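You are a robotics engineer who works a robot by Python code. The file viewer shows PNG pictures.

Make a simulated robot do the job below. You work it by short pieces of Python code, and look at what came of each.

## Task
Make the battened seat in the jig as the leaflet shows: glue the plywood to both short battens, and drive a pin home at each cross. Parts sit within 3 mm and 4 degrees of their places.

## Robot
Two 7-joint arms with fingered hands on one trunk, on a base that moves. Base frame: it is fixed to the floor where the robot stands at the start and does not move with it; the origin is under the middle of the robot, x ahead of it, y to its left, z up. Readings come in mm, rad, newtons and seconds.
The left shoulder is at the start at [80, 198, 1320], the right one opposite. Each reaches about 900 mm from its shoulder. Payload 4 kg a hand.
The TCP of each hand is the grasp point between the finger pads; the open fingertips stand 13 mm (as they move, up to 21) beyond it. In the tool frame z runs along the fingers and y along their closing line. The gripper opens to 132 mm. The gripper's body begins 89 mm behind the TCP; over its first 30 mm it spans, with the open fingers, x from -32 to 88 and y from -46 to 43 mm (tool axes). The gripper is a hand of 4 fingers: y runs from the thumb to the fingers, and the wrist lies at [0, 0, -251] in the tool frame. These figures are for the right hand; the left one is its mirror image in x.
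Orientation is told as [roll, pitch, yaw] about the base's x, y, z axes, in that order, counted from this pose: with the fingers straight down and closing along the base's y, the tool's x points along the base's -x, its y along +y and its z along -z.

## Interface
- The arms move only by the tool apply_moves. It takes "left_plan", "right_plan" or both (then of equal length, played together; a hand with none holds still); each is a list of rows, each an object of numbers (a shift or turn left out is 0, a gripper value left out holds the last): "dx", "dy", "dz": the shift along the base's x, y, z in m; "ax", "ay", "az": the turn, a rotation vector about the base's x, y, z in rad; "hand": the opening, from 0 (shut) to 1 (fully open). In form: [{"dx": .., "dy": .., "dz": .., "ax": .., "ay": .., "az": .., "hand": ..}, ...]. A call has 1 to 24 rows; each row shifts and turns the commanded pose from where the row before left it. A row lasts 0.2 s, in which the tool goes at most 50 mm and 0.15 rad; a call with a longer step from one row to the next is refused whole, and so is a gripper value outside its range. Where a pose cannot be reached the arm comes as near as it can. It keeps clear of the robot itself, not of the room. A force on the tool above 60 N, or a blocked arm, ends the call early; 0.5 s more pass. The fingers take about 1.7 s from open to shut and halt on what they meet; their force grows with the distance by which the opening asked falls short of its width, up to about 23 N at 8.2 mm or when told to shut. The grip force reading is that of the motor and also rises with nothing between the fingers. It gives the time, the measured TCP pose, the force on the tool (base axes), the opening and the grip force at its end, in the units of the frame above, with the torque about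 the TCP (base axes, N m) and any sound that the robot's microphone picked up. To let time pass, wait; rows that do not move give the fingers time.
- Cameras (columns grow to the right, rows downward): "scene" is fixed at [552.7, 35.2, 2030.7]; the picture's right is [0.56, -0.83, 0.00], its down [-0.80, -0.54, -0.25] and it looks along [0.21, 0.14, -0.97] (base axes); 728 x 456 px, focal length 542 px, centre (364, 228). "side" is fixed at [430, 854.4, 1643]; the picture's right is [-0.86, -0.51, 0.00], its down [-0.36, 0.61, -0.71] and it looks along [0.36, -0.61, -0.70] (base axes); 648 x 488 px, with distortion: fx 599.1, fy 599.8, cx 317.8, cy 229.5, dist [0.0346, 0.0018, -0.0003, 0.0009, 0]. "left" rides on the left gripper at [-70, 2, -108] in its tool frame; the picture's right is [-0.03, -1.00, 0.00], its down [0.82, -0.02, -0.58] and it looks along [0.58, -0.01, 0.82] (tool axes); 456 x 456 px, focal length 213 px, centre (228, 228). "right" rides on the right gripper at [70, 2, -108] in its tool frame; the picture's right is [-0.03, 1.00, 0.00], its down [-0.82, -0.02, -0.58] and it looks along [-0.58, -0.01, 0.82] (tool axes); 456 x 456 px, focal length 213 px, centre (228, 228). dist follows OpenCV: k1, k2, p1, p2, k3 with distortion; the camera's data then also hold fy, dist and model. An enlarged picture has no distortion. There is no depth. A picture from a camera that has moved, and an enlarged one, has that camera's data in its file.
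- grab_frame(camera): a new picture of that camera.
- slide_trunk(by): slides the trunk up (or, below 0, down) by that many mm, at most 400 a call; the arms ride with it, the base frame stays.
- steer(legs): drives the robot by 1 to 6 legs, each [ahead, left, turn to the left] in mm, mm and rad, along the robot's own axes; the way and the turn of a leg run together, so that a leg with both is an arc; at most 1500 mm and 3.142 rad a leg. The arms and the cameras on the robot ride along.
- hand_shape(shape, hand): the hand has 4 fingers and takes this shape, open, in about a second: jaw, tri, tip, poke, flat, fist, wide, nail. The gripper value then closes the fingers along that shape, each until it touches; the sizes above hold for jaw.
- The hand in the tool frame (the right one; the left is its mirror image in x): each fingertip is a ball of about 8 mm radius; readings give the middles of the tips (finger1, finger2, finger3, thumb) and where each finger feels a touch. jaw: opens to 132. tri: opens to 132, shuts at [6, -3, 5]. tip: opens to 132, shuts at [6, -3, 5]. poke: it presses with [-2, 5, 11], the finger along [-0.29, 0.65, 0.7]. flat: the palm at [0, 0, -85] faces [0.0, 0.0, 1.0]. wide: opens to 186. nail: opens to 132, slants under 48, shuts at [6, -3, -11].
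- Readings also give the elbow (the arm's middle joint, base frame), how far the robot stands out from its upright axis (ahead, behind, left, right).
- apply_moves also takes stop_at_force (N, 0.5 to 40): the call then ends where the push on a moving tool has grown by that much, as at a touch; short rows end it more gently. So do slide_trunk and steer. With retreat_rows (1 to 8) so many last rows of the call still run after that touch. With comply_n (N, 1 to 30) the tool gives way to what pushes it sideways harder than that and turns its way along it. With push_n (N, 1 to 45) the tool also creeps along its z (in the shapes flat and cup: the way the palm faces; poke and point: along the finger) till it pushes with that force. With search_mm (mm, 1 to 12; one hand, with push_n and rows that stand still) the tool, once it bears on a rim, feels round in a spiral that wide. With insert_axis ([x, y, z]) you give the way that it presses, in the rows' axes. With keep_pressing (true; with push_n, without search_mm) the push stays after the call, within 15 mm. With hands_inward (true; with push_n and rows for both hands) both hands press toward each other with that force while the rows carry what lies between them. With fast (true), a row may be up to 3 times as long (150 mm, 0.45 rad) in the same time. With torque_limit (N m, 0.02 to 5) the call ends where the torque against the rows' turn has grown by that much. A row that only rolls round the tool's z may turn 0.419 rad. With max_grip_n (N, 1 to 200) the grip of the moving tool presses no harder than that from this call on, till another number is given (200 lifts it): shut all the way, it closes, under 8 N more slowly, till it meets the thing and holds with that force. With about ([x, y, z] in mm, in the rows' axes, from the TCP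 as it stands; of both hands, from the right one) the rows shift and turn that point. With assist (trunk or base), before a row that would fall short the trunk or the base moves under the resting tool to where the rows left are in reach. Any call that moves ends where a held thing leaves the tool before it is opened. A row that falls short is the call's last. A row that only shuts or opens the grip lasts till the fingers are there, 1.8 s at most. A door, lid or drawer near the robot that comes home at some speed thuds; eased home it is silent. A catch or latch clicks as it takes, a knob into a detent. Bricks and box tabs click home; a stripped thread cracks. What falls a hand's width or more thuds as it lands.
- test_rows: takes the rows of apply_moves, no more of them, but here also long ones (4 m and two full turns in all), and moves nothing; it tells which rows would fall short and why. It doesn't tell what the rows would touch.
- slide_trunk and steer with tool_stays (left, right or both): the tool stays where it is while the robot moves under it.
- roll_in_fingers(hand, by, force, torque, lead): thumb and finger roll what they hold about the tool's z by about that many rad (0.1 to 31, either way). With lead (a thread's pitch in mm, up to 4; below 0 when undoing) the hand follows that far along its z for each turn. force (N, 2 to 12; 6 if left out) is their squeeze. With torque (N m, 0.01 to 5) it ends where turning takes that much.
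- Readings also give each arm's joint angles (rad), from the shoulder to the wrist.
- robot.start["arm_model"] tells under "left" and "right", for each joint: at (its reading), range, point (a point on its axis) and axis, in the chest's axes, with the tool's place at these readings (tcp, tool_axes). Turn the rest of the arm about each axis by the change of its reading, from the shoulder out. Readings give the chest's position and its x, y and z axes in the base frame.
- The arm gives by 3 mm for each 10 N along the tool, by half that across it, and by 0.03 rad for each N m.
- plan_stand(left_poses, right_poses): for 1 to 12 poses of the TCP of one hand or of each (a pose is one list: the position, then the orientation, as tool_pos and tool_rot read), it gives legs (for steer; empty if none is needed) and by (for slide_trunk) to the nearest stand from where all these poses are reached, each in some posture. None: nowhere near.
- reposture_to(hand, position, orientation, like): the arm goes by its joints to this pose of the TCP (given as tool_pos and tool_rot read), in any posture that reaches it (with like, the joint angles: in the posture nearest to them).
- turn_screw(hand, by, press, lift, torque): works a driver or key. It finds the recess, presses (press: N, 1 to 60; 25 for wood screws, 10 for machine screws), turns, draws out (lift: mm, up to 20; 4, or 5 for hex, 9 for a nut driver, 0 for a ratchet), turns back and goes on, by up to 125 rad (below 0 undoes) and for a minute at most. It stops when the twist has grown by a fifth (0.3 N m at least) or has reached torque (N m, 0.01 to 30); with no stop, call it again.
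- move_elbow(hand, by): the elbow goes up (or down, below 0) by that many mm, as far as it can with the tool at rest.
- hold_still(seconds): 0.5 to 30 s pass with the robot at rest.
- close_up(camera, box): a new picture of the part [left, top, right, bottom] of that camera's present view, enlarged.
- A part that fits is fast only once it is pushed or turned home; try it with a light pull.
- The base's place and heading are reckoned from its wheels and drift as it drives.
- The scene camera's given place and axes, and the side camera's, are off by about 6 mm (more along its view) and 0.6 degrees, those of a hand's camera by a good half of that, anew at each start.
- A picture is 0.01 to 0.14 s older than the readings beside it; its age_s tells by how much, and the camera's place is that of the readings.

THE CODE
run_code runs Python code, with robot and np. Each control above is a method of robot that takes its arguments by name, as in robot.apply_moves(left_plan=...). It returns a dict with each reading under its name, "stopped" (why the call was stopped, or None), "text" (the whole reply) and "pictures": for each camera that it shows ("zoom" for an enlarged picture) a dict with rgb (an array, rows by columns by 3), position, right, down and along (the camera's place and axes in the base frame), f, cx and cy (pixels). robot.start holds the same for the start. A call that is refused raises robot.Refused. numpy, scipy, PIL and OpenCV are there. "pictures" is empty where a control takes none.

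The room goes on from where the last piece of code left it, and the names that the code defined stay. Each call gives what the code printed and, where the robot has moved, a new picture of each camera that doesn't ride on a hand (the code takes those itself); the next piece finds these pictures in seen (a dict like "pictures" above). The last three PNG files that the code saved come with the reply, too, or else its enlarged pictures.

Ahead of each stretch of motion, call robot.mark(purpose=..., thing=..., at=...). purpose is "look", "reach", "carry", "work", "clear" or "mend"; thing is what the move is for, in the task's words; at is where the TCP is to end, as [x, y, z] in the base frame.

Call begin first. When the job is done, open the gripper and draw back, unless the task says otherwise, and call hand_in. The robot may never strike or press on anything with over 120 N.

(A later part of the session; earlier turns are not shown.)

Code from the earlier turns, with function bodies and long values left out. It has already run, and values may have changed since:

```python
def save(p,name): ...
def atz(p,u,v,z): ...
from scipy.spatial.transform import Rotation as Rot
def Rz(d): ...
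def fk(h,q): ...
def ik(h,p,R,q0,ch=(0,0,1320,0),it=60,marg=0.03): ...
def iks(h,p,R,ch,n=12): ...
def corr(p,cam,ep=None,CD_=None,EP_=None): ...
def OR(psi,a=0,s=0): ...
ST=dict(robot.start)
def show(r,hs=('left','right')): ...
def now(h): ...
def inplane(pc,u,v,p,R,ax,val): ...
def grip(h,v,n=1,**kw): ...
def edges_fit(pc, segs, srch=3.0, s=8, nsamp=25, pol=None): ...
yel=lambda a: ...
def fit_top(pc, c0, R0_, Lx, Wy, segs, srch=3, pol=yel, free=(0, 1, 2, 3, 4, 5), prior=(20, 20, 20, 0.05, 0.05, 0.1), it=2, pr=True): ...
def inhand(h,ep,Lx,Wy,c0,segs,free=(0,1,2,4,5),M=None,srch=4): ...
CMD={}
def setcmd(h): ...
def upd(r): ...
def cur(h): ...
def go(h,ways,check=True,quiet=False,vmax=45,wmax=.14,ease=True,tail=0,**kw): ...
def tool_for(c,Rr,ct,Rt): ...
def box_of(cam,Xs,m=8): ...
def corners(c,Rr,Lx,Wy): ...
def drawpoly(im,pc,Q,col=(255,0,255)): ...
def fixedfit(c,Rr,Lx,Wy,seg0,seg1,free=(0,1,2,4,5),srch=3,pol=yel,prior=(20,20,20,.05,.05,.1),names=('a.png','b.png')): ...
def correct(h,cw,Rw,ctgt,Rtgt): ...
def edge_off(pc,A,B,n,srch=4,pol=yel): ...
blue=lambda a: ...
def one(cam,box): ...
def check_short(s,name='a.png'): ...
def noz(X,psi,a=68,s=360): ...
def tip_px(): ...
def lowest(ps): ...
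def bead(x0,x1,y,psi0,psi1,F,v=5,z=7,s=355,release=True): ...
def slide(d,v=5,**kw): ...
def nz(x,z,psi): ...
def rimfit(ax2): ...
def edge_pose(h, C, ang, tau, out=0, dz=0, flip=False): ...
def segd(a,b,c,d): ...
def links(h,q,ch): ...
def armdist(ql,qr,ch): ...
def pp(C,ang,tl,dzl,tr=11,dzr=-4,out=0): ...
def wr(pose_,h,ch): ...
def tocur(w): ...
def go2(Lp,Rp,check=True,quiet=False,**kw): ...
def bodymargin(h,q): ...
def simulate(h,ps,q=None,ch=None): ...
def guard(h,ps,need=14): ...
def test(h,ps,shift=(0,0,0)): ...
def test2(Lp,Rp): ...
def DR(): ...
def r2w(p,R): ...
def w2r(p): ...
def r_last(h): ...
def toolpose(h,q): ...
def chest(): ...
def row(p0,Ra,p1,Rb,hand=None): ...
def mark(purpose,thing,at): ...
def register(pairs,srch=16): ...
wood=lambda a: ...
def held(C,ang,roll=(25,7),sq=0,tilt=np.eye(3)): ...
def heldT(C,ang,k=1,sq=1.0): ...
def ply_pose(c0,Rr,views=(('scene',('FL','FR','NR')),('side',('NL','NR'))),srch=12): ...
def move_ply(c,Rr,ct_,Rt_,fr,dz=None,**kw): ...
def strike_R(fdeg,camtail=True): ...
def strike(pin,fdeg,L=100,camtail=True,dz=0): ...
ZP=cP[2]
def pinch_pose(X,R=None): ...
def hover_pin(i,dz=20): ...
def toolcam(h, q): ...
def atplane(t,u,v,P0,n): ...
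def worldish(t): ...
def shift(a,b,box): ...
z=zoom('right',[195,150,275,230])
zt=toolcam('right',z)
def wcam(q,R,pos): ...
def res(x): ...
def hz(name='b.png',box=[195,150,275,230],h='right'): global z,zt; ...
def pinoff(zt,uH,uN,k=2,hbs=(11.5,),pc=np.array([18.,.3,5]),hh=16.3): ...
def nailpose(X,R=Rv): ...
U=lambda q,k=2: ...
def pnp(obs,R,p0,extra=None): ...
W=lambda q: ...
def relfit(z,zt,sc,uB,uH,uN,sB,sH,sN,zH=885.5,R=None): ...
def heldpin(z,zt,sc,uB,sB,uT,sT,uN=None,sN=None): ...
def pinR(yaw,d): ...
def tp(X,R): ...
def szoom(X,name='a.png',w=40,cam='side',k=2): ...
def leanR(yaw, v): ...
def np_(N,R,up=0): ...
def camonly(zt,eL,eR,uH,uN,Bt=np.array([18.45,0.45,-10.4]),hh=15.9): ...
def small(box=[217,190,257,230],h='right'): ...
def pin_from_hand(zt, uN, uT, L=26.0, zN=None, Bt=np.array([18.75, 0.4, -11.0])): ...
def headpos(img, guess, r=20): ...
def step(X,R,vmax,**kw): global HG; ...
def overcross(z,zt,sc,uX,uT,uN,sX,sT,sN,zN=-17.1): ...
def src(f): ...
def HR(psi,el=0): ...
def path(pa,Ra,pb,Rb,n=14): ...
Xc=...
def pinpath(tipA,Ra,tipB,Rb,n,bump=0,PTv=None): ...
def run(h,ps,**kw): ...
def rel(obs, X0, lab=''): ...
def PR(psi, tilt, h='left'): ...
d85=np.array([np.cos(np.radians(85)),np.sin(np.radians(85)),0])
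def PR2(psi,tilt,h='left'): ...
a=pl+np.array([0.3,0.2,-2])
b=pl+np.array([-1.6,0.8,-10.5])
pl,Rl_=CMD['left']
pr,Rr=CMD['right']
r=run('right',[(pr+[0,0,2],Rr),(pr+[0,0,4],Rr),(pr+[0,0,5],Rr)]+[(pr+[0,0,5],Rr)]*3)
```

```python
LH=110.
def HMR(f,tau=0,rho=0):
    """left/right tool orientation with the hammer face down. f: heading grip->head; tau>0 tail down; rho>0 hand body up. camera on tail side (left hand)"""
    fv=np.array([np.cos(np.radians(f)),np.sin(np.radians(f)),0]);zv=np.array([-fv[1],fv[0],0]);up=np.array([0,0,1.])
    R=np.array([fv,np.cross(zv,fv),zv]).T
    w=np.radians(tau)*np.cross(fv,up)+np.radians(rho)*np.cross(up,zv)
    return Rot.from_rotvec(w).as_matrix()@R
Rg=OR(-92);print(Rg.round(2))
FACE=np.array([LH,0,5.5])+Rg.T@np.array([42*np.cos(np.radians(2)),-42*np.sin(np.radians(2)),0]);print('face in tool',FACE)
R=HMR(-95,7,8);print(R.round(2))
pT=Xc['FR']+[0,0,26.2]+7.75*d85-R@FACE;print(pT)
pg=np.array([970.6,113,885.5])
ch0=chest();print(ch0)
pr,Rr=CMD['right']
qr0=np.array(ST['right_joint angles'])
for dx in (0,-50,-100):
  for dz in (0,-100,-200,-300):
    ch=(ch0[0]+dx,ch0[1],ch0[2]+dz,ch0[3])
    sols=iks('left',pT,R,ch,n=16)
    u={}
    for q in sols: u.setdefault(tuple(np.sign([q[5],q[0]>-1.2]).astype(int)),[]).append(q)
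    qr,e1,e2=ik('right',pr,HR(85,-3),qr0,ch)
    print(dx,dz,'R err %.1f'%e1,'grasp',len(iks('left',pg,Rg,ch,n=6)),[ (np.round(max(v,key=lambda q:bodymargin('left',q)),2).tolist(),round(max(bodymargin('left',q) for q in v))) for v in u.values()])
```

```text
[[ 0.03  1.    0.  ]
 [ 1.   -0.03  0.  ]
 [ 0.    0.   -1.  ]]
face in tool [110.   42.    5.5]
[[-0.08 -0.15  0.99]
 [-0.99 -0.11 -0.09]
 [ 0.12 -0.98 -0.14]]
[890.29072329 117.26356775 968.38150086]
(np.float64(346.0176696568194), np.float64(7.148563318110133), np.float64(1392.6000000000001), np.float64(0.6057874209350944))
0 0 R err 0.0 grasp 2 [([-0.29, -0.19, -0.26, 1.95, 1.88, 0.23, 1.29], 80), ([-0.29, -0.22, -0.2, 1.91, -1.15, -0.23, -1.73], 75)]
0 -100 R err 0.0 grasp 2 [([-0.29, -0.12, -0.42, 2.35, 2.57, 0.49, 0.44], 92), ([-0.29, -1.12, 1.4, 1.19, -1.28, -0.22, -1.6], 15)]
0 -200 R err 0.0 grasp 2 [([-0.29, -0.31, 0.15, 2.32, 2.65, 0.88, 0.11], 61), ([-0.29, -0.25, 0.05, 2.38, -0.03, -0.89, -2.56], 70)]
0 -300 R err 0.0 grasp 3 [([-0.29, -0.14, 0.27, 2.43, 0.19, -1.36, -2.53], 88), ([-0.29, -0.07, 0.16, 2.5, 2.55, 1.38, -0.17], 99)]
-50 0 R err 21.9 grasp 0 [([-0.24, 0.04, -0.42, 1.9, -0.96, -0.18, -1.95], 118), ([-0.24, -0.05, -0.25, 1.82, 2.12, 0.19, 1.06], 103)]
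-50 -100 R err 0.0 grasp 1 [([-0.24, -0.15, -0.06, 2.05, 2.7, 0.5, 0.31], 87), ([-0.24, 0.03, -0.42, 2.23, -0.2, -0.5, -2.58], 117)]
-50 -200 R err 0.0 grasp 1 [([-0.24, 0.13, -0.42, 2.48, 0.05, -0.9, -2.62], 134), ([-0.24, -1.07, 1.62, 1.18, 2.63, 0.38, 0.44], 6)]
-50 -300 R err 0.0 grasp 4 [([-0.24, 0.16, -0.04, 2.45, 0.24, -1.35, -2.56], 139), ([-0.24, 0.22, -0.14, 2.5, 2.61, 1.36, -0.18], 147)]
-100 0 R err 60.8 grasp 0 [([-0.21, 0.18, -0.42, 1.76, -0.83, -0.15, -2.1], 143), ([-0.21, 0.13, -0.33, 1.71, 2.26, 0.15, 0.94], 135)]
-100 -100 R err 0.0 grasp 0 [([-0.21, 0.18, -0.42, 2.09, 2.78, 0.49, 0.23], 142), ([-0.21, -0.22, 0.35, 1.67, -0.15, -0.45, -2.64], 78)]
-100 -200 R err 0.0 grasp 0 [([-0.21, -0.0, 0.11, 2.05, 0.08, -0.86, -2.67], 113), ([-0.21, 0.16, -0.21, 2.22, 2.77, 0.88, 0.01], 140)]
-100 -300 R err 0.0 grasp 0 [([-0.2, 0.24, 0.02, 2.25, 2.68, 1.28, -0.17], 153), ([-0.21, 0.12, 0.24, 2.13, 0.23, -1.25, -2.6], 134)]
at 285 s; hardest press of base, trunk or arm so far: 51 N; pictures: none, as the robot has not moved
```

```python
def wjoints(h,q,ch):
    o=fk(h,np.array(q));C=Rz(ch[3])
    return np.array([C@p+np.array(ch[:3]) for p in o[2]])
print(wjoints('left',ST['left_joint angles'],chest()).round(0),ST['left_elbow'])
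print(wjoints('right',ST['right_joint angles'],chest()).round(0),ST['right_elbow'])
ql0=np.array(ST['left_joint angles'])
RT=HMR(-95,7,8)
def rotpath(pa,Ra,pb,Rb,n,sign=-1):
    # yaw first by -180 mixed with the pitch
    out=[]
    A=Ra.T@Rb@Rz(-sign*180*1.0)
    for k in range(1,n+1):
        t=k/n
        R=Ra@Rot.from_rotvec(Rot.from_matrix(A).as_rotvec()*t).as_matrix()@Rz(sign*180*t)
        out.append((pa+(pb-pa)*t,R))
    return out
for dx,dz in [(0,-100),(0,-150),(0,-200),(-50,-150),(-100,-150),(-100,-200),(-150,-200),(-150,-250)]:
    ch=(ch0[0]+dx,ch0[1],ch0[2]+dz,ch0[3])
    qr,e1,e2=ik('right',pr,HR(85,-3),qr0,ch)
    for sg in (1,-1):
        ps=[(np.array([880,150,1000.]),Rg)]+rotpath(np.array([880,150,1000.]),Rg,pT+[0,60,80],RT,24,sg)+[(pT,RT)]
        Q,E,M=simulate('left',ps,ql0,ch)
        if max(E[1:])<3:
            J=wjoints('left',Q[-1],ch)
            print(dx,dz,sg,'Rerr %.0f'%e1,'marg',round(min(M)),Q[-2].round(2),Q[-1].round(2),'J3',J[2].round(0),'J4',J[3].round(0),'J5',J[4].round(0),'J6',J[5].round(0))
        else: print(dx,dz,sg,'err',round(max(E[1:])))
```

```text
[[ 420.  204. 1493.]
 [ 421.  204. 1393.]
 [ 428.  203. 1225.]
 [ 585.  160. 1171.]
 [ 685.  132. 1164.]
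 [ 877.   80. 1222.]
 [ 877.   74. 1152.]] [585.6, 161.0, 1171.8]
[[ 425. -191. 1493.]
 [ 425. -191. 1393.]
 [ 469. -197. 1231.]
 [ 614. -217. 1141.]
 [ 680. -226. 1060.]
 [ 857. -250.  955.]
 [ 863. -180.  955.]] [613.7, -211.8, 1143.0]
0 -100 1 Rerr 0 marg 71 [-0.03 -0.26 -0.05  2.41  0.33 -0.78 -2.92] [-0.29 -0.25 -0.16  2.23 -0.32 -0.5  -2.45] J3 [ 381.  216. 1130.] J4 [350. 225. 962.] J5 [449. 197. 951.] J6 [ 642.  141. 1003.]
0 -100 -1 err 4
0 -150 1 Rerr 0 marg 81 [-0.03 -0.15 -0.09  2.54  0.38 -1.03 -2.82] [-0.29 -0.19 -0.21  2.39 -0.15 -0.69 -2.54] J3 [ 391.  213. 1078.] J4 [361. 222. 909.] J5 [461. 193. 917.] J6 [ 642.  141. 1003.]
0 -150 -1 err 24
0 -200 1 err 21
0 -200 -1 err 30
-50 -150 1 Rerr 0 marg 102 [-0.02 -0.03 -0.04  2.37  0.38 -1.03 -2.82] [-0.24 -0.06 -0.16  2.24 -0.06 -0.7  -2.62] J3 [ 361.  207. 1076.] J4 [360. 207. 904.] J5 [460. 184. 913.] J6 [ 642.  141. 1003.]
-50 -150 -1 err 24
-100 -150 1 Rerr 0 marg 112 [-0.02  0.02  0.13  2.12  0.37 -0.98 -2.84] [-0.21 -0.    0.    2.   -0.01 -0.68 -2.68] J3 [ 320.  205. 1075.] J4 [356. 198. 907.] J5 [458. 178. 916.] J6 [ 642.  141. 1003.]
-100 -150 -1 err 15
-100 -200 1 Rerr 0 marg 132 [-0.02  0.19  0.    2.26  0.43 -1.2  -2.75] [-0.21  0.12 -0.11  2.17  0.09 -0.88 -2.67] J3 [ 340.  201. 1026.] J4 [377. 194. 859.] J5 [475. 174. 885.] J6 [ 642.  141. 1003.]
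-100 -200 -1 err 22
-150 -200 1 Rerr 0 marg 145 [-0.02  0.25  0.12  2.01  0.41 -1.12 -2.79] [-0.18  0.19  0.    1.94  0.1  -0.82 -2.71] J3 [ 302.  199. 1028.] J4 [369. 188. 871.] J5 [470. 171. 892.] J6 [ 642.  141. 1003.]
-150 -200 -1 err 18
-150 -250 1 Rerr 0 marg 163 [-0.02  0.4   0.04  2.1   0.46 -1.31 -2.71] [-0.18  0.3  -0.07  2.06  0.18 -1.01 -2.68] J3 [320. 196. 983.] J4 [394. 184. 828.] J5 [489. 167. 866.] J6 [ 642.  141. 1003.]
-150 -250 -1 err 26
at 285 s; hardest press of base, trunk or arm so far: 51 N; pictures: none, as the robot has not moved
```

```python
mark('reach','hammer',pg)
r=robot.slide_trunk(by=-110,tool_stays='both');upd(r);show(r);print(r['stopped'],r['chest position'])
r=robot.hand_shape(shape='jaw',hand='left');upd(r);show(r)
print(CMD['left'][0],CMD['right'][0])
p=robot.grab_frame(camera='left')['pictures']['left'];save(U(p,2),'c.png');pL0=p
hz('a.png',[207,215,267,275],'right')
```

```text
t 288.2 stopped: None
  left [880.3, 59.3, 970.1] [  0.2  -5.  -95.1] F [0.7, 0.8, -1.0] T [-0.02, 0.0, 0.0] gap 0.2 grip 22.8 q [-0.278, 0.063, 1.044, 0.848, 1.079, -2.506, 1.206]
  right [880.4, 0.4, 952.5] [ 65.6  89.8 -29.6] F [0.7, -0.6, -0.6] T [0.0, 0.02, 0.03] gap 0.0 grip 4.8 q [0.148, 0.108, 0.592, 0.572, 2.204, -1.979, 0.346]
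  >> right hand out of reach, approached as far as the arm can: row 1 | hardest press of base, trunk or arm so far: 51 N | stops so far: 2
None [348.4, 9.1, 1352.2]
t 289.1 stopped: None
  left [880.3, 59.3, 970.0] [  0.2  -5.  -95.1] F [0.3, -0.7, 0.2] T [0.0, 0.03, 0.01] gap 124.4 grip 0.1 q [-0.278, 0.061, 1.044, 0.848, 1.079, -2.506, 1.206]
  right [880.4, 0.4, 952.4] [ 65.8  89.8 -29.5] F [-1.3, 0.3, -0.1] T [0.0, -0.02, 0.01] gap 0.0 grip 5.0 q [0.148, 0.108, 0.592, 0.572, 2.204, -1.979, 0.346]
  >> hardest press of base, trunk or arm so far: 51 N | stops so far: 2
[878.75053536  55.18422236 967.53809381] [878.62146723  -1.78141591 952.00080869]
at 289 s; hardest press of base, trunk or arm so far: 51 N; pictures: scene, side, c.png, a.png
```

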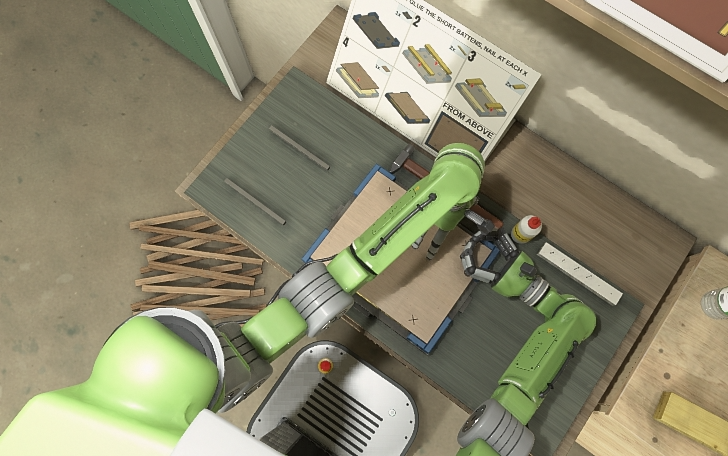

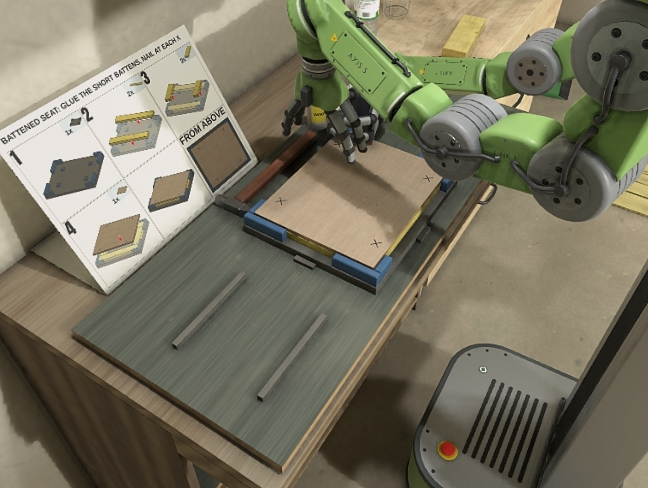

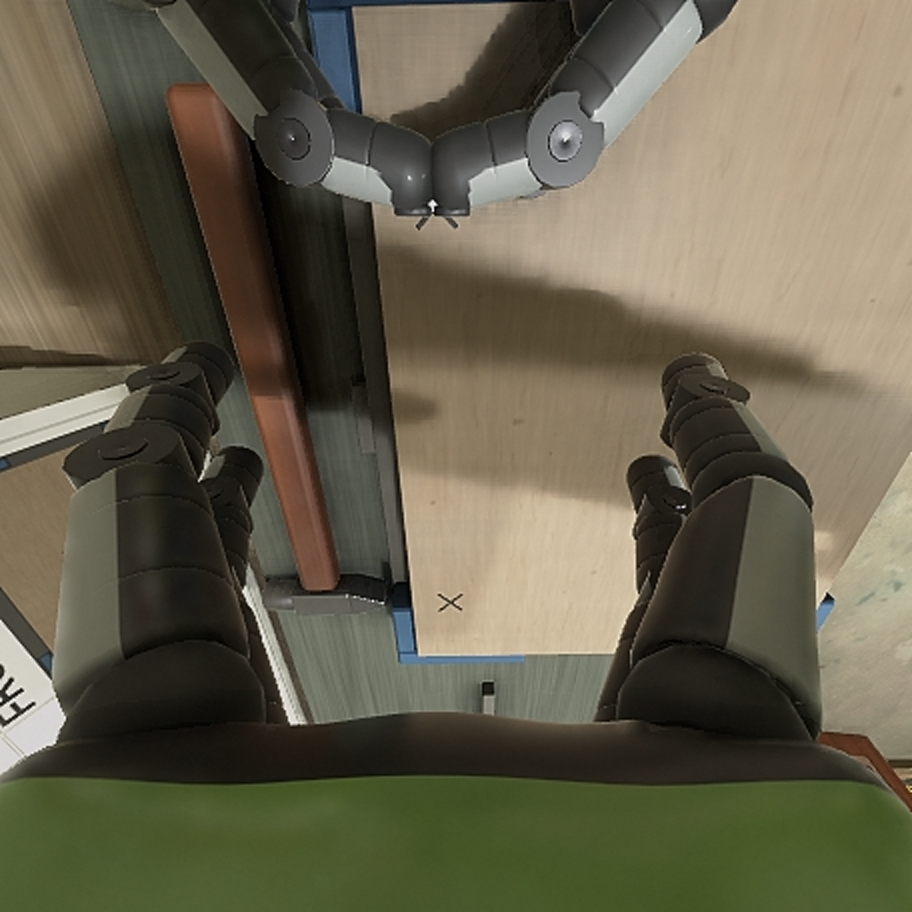

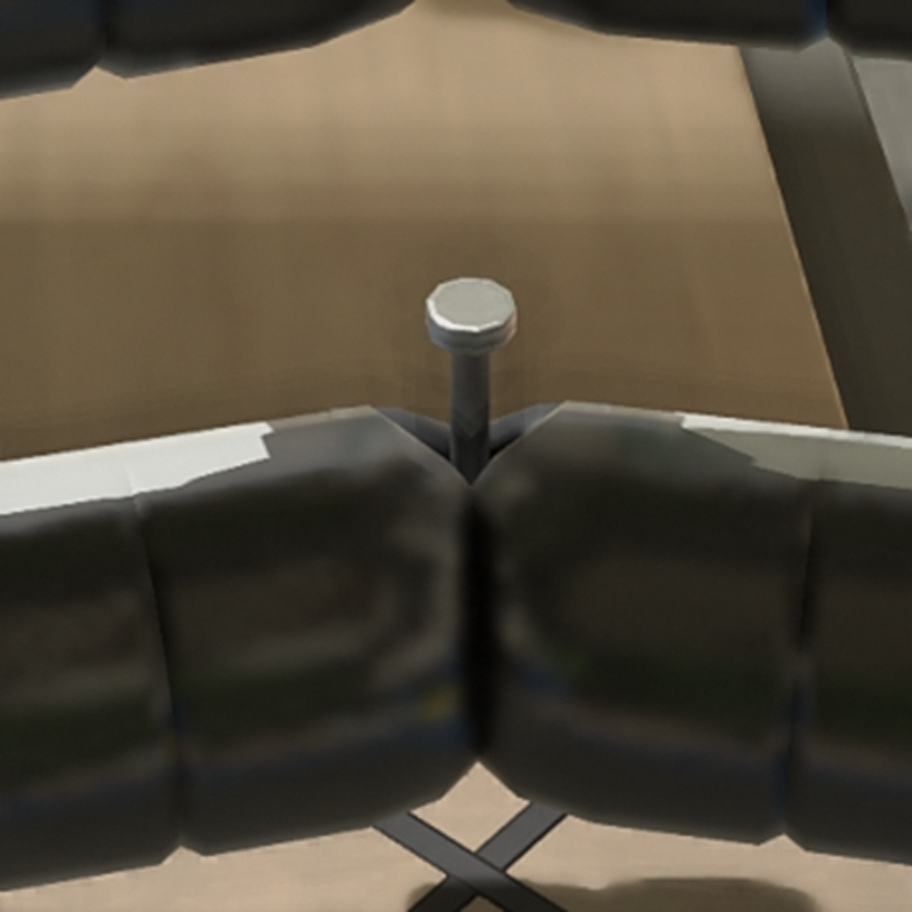

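```python
print(r['text'])
ch=chest();print(ch)
for h in ('left','right'):
    o=fk(h,np.array(ST[h+'_joint angles']));print(h,Rz(ch[3])@o[0]+np.array(ch[:3]),CMD[h][0])
hz('a.png',[190,70,245,125],'left')
hz('b.png',[120,255,240,335],'left');zl=z
```

```text
t: 289.1
left_tool_pos: [880.3, 59.3, 970.0]
left_tool_rot: [0.003, -0.088, -1.659]
left_contact_force: [0.3, -0.7, 0.2]
left_torque: [0.0, 0.03, 0.01]
left_finger_gap: 124.4
left_grasp_force: 0.1
left_shape: jaw
left_fingertips: [[-18.3, 71.0, 7.6], [17.4, 70.3, 6.9], [17.4, -70.4, 6.9], [-19.2, -71.2, 6.7]]
left_joint angles: [-0.278, 0.061, 1.044, 0.848, 1.079, -2.506, 1.206]
left_elbow: [594.7, 160.2, 1141.6]
right_tool_pos: [880.4, 0.4, 952.4]
right_tool_rot: [1.148, 1.568, -0.515]
right_contact_force: [-1.3, 0.3, -0.1]
right_torque: [0.0, -0.02, 0.01]
right_finger_gap: 0.0
right_grasp_force: 5.0
right_shape: nail
right_fingertips: [[18.0, 5.2, -10.3], [-18.3, 6.2, -10.5], [-17.9, -5.9, -11.8], [18.1, -5.8, -10.7]]
right_touch: [-, [-17.4, -0.5, -4.5], [-19.0, -0.1, -5.4], -]
right_joint angles: [0.148, 0.108, 0.592, 0.572, 2.204, -1.979, 0.346]
right_elbow: [579.7, -210.6, 1080.5]
trunk travel left (down, up): [-761.0, 79.0]
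robot x, y, heading: [341.9, 13.2, 0.009]
stands out: [618.0, 275.0, 281.0, 316.0]
chest position: [348.4, 9.0, 1352.2]
chest axes: [[1.0, 0.0063, -0.0025], [-0.0063, 1.0, 0.0004], [0.0025, -0.0004, 1.0]]
hardest press of base, trunk or arm so far: 51 N
stops so far: 2
(np.float64(345.721130593672), np.float64(4.948094144495636), np.float64(1352.2000000000003), np.float64(0.6057874209350944))
left [876.71447449  55.90258603 972.85862417] [878.75053536  55.18422236 967.53809381]
right [877.96560375  -1.72390272 956.50122829] [878.62146723  -1.78141591 952.00080869]
at 289 s; hardest press of base, trunk or arm so far: 51 N; pictures: a.png, b.png
```

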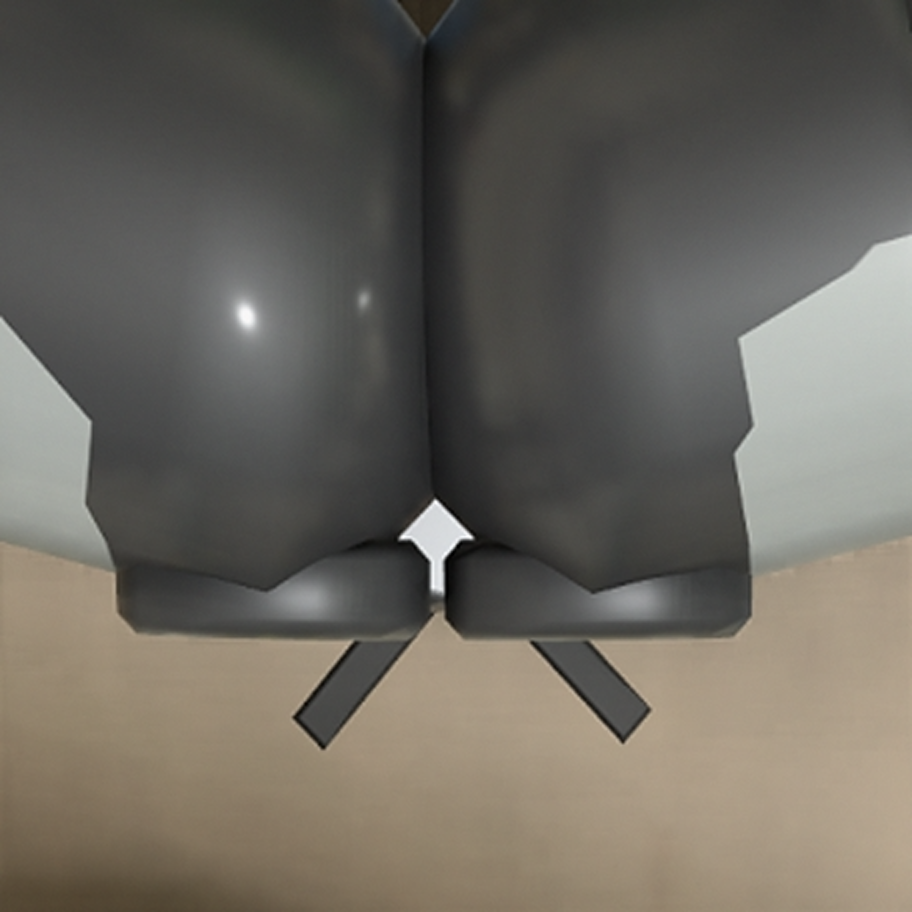

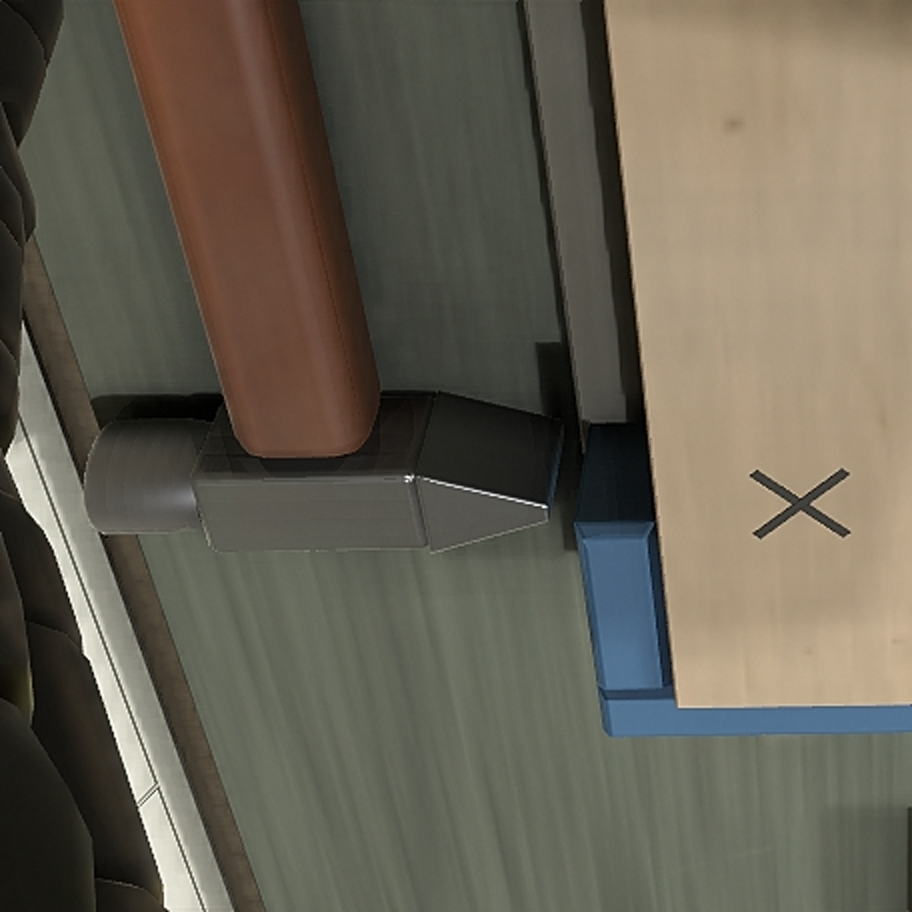

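```python
pl,Rl_=CMD['left']
cl=wcam(zl,Rl_,pl) if False else corr(zl,'left')
tL=toolcam('left',zl)
cm=dict(tL);cm['position']=pl+Rl_@np.array(tL['position'])
for k in ('right','down','along'): cm[k]=Rl_@np.array(tL[k])
for c in (cl,cm):
    print('cross',atz(c,801/2,504/2,ZP).round(1))
    P=[atz(c,u/2,v/2,889.5) for u,v in [(198,477),(414,476),(428,548),(212,551),(548,512)]]
    print(np.round(P,1))
    print('face',atz(c,86/2,480/2,880).round(1))
t0=toolcam('left',pL0);c0=dict(t0);c0['position']=pl+Rl_@np.array(t0['position'])
for k in ('right','down','along'): c0[k]=Rl_@np.array(t0[k])
# handle silhouettes: far (+x) top edge and near (-x) bottom edge
for (u,v,zz) in [(167,100,886.5),(250,385,886.5),(301,580,886.5),(298,385,873.5),(338,570,873.5),(250,150,873.5)]:
    print(atz(c0,u/2,v/2,zz).round(1))
print('FR cross',atz(c0,436/2,210/2,ZP),'tail',atz(c0,190/2,86/2,886))
```

```text
cross [891.6 201.1 913.5]
[[997.6 215.4 889.5]
 [960.2 217.6 889.5]
 [961.1 236.2 889.5]
 [999.9 234.4 889.5]
 [938.2 228.2 889.5]]
face [1023.8  225.2  880. ]
cross [887.6 194.  913.5]
[[992.6 208.2 889.5]
 [955.5 210.5 889.5]
 [956.5 228.9 889.5]
 [994.9 227.1 889.5]
 [933.8 221.  889.5]]
face [1018.7  218.1  880. ]
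[974.8 -43.8 886.5]
[977.7  64.6 886.5]
[985.1 197.7 886.5]
[959.6  70.6 873.5]
[965.1 203.3 873.5]
[954.4 -29.2 873.5]
FR cross [880.06581745  -4.15967077 913.50080869] tail [965.38187544 -47.25176965 886.        ]
at 289 s; hardest press of base, trunk or arm so far: 51 N; pictures: none, as the robot has not moved
```

```python
Rg=OR(-92.7);pg=np.array([970.3,109.5,884.])
mark('reach','hammer',pg)
r=go('left',[(np.array([945,98,965.]),Rg,0.4,25),(pg+[0,0,55],Rg,0.36,20),(pg+[0,0,32],Rg,0.36,15)],tail=1)
p=robot.grab_frame(camera='left')['pictures']['left'];save(U(p,2),'c.png');pL0=p
sq=szoom(np.array([970,110,890.]),'b.png',w=60,cam='side')
```

```text
t 291.6 stopped: None
  left [971.6, 114.3, 917.7] [  0.3   0.1 -92.7] F [0.5, 0.7, 0.1] T [-0.02, -0.03, 0.03] gap 47.6 grip 0.0 q [-0.178, 0.511, 0.555, 0.672, 0.747, -2.15, 0.869]
  >> left joints allow a turn about the tool's z of: [3.84, -2.269] | hardest press of base, trunk or arm so far: 51 N | stops so far: 2
  cmd [970.3 109.5 916. ] read-cmd [-1.5  1.7  1.7] cam-cmd [1.3 0.9 0.3] [-0.1  -0.07 -0.04] meanF None
at 292 s; hardest press of base, trunk or arm so far: 51 N; pictures: scene, side, c.png, b.png
```

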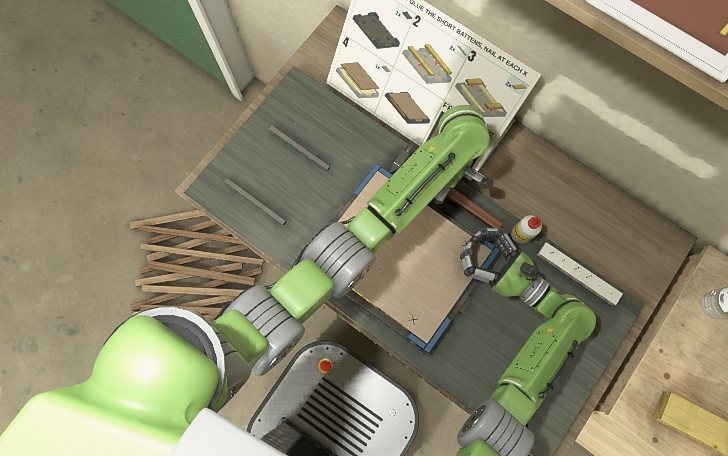

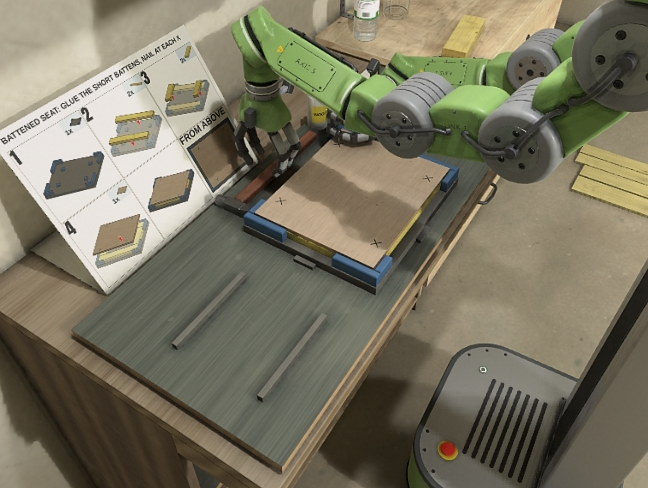

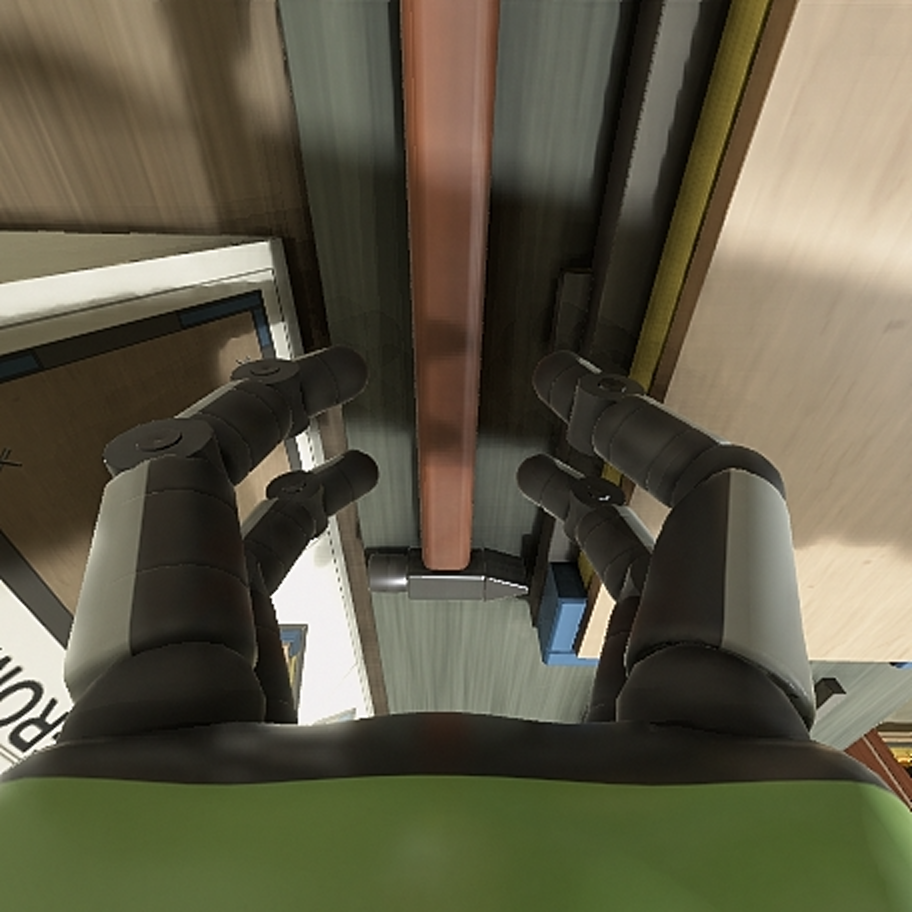

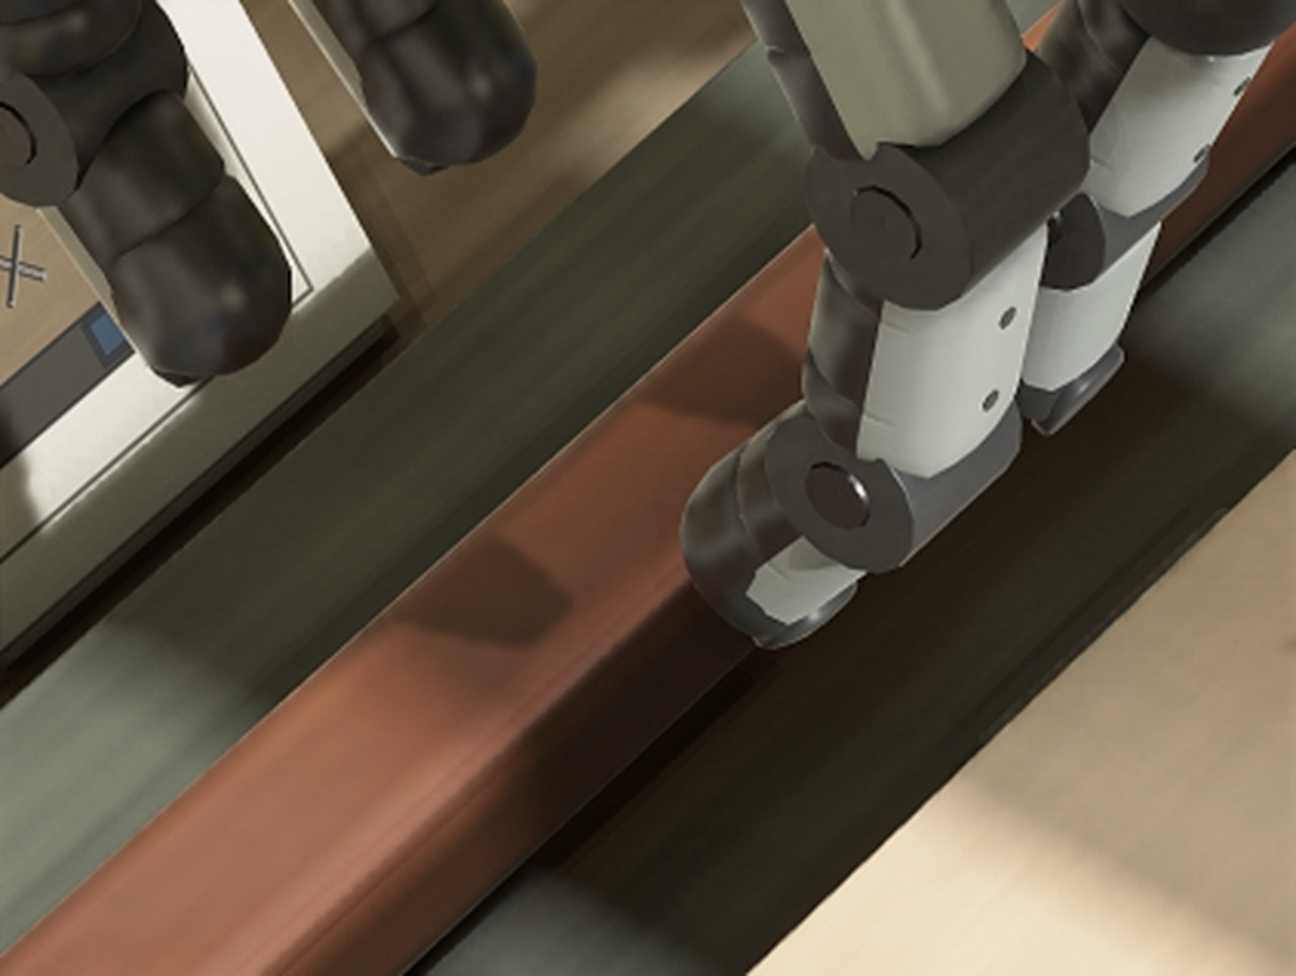

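```python
pg=np.array([970.3,109.5,884.5])
r=go('left',[(pg+[0,0,6],Rg,0.32,20),(pg,Rg,0.30,5)],tail=2,stop_at_force=5)
r=robot.apply_moves(left_plan=[{'hand':0.0},{},{}],max_grip_n=200);upd(r);show(r,('left',));print(r['left_fingertips'],r.get('left_touch'),r.get('left_mean force'))
p=robot.grab_frame(camera='left')['pictures']['left'];save(U(p,2),'c.png');pL0=p
sq=szoom(np.array([970,110,890.]),'b.png',w=60,cam='side')
```

```text
t 293.6 stopped: None
  left [971.8, 114.5, 886.0] [  0.3   0.1 -92.7] F [0.5, 0.2, -0.7] T [0.01, 0.0, 0.02] gap 39.5 grip 0.0 q [-0.176, 0.532, 0.471, 0.658, 0.681, -2.035, 0.803]
  >> left joints allow a turn about the tool's z of: [3.84, -2.269] | hardest press of base, trunk or arm so far: 51 N | stops so far: 2
  cmd [970.3 109.5 884.5] read-cmd [-1.3  1.9  1.5] cam-cmd [0.5 2.5 0.5] [-0.11 -0.14 -0.02] meanF [-0.07, 0.43, -0.12]
t 295.2 stopped: None
  left [971.8, 114.5, 885.5] [  0.2  -0.1 -92.7] F [-0.2, 0.3, 0.1] T [-0.04, 0.02, -0.01] gap 18.7 grip 22.9 q [-0.176, 0.532, 0.471, 0.66, 0.681, -2.035, 0.801]
  >> left joints allow a turn about the tool's z of: [3.84, -2.269] | hardest press of base, trunk or arm so far: 51 N | stops so far: 2
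[[-17.7, 18.5, 4.7], [17.8, 17.9, 5.2], [18.4, -15.9, 3.4], [-18.0, -14.4, 5.2]] [[-18.3, 13.9, 4.6], [17.8, 12.9, 5.1], [18.1, -10.8, 4.2], [-18.0, -10.1, 5.8]] [-0.03, -0.08, 0.01]
at 295 s; hardest press of base, trunk or arm so far: 51 N; pictures: scene, side, c.png, b.png
```

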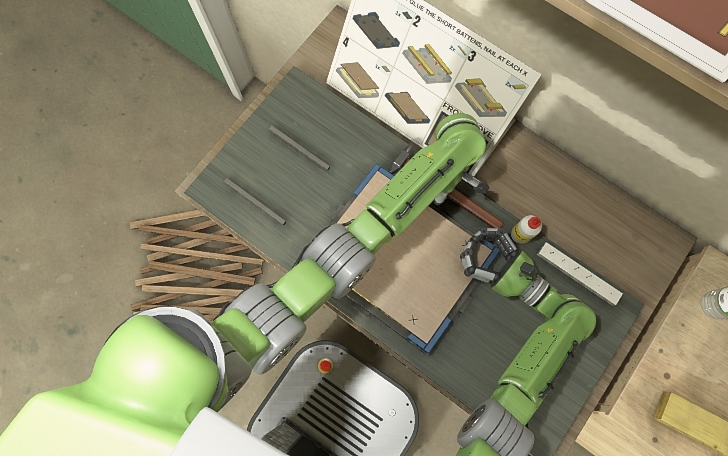

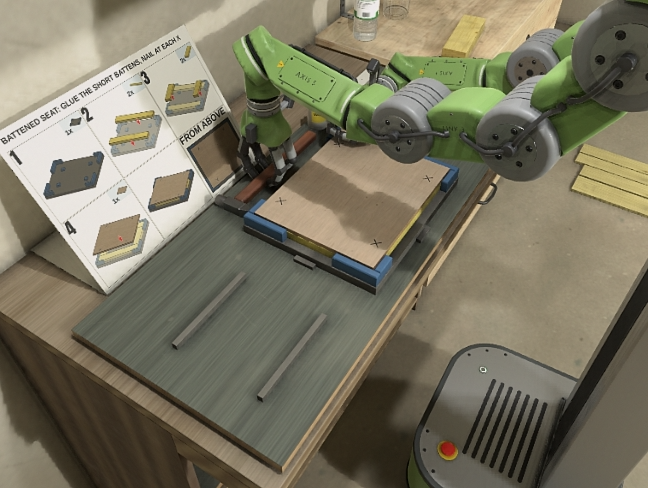

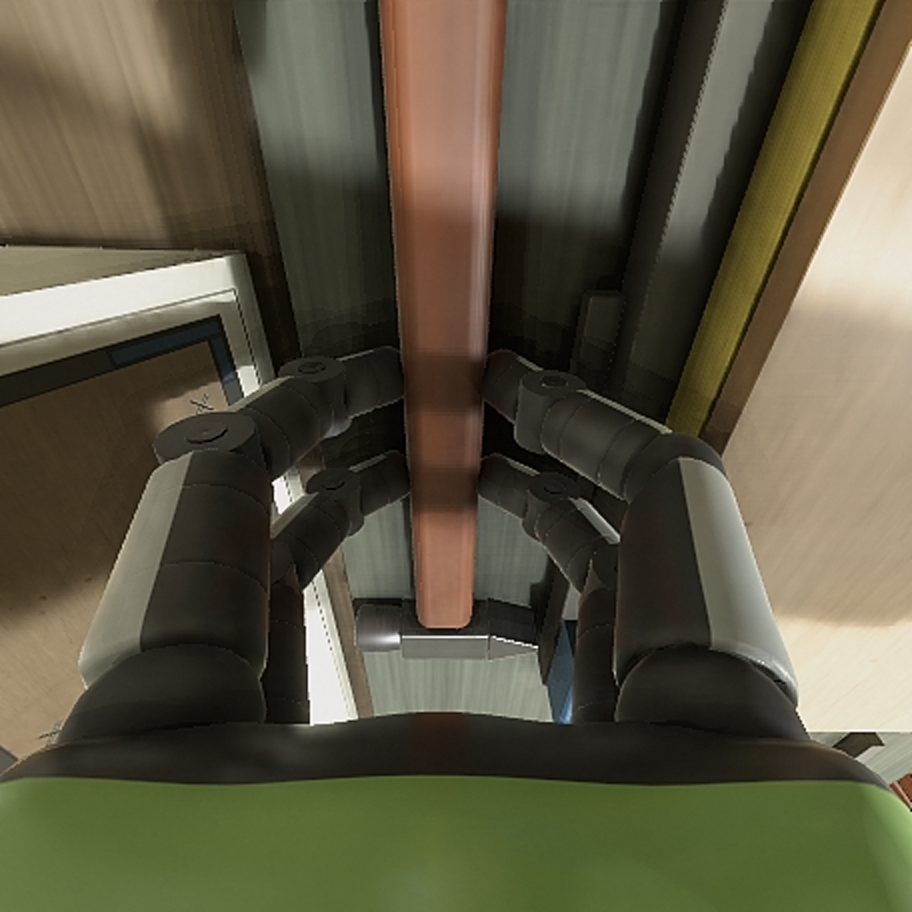

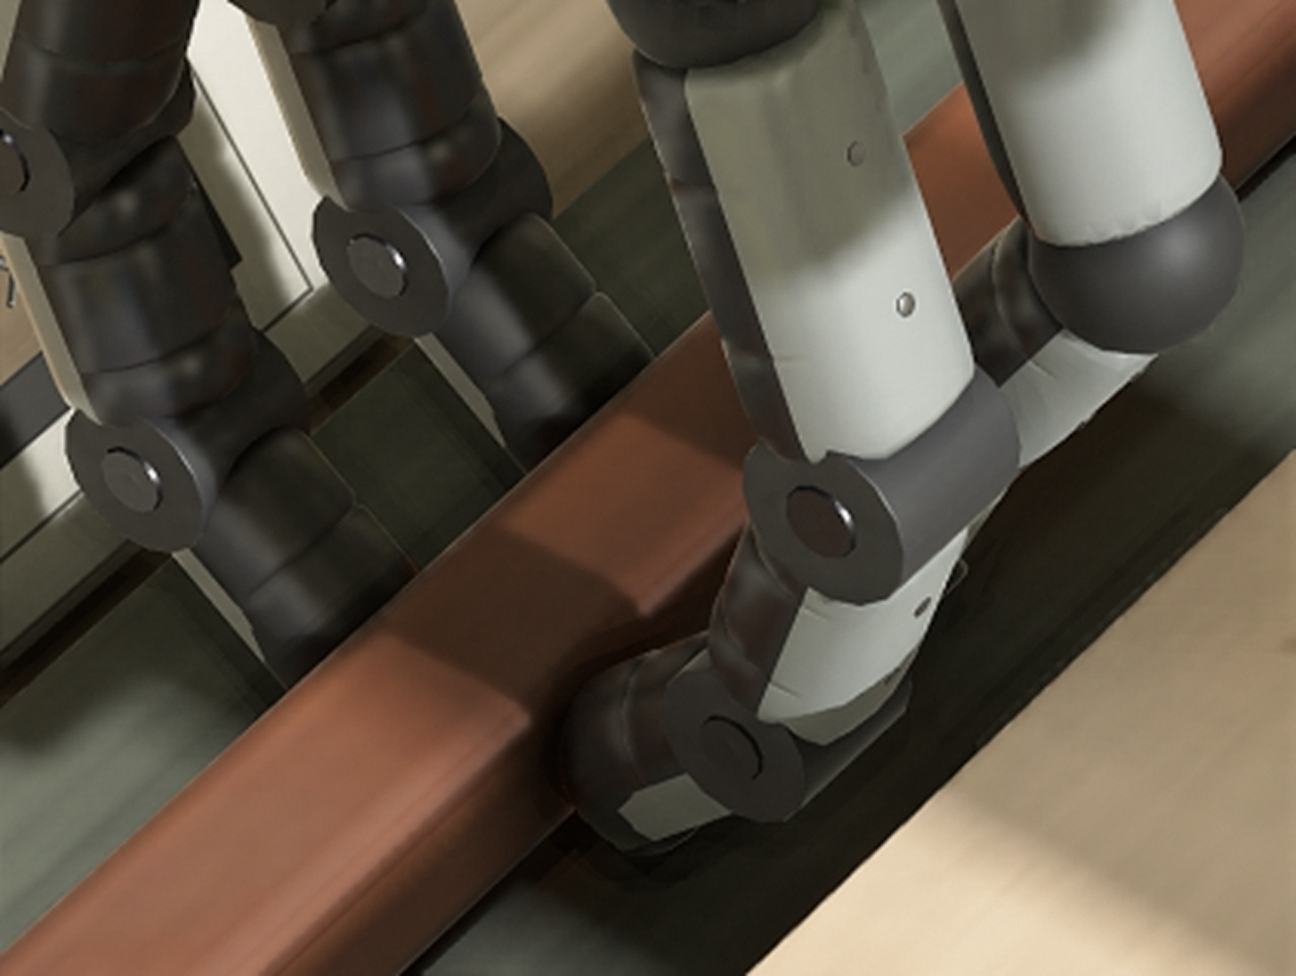

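```python
hz('a.png',[168,270,288,360],'left');zg=z;ztg=zt
mark('carry','hammer',[900,150,1010])
r=go('left',[(pg+[0,0,25],Rg,None,14),(pg+[-4,0,70],Rg,None,30),(np.array([915,150,1000.]),OR(-100),None,40)],tail=2) if False else go('left',[(pg+[0,0,25],Rg,0.0,14),(pg+[-4,0,70],Rg,0.0,30),(np.array([915,150,1000.]),OR(-100),0.0,40)],tail=2)
print(r['left_fingertips'],r.get('left_touch'),r['left_torque'])
hz('b.png',[168,270,288,360],'left')
```

```text
t 297.7 stopped: None
  left [916.1, 154.3, 1001.0] [  0.2  -0.1 -99.8] F [-1.1, 0.0, -3.2] T [-0.17, 0.01, 0.01] gap 18.7 grip 22.5 q [-0.115, 0.171, 1.066, 0.756, 1.091, -2.63, 1.026]
  >> left joints allow a turn about the tool's z of: [4.189, -2.269] | hardest press of base, trunk or arm so far: 51 N | stops so far: 2
  cmd [ 915.  150. 1000.] read-cmd [-1.8  1.1  1. ] cam-cmd [-0.2  1.4  0.4] [-0.12 -0.14  0.29] meanF [-0.27, 0.56, -2.44]
[[-17.9, 18.7, 5.3], [17.8, 17.9, 5.2], [18.4, -15.9, 3.4], [-19.3, -14.4, 4.5]] [[-19.1, 14.0, 4.6], [18.0, 13.7, 4.6], [19.1, -11.1, 3.7], [-19.0, -10.2, 5.1]] [-0.17, 0.01, 0.01]
at 298 s; hardest press of base, trunk or arm so far: 51 N; pictures: scene, side, a.png, b.png
```

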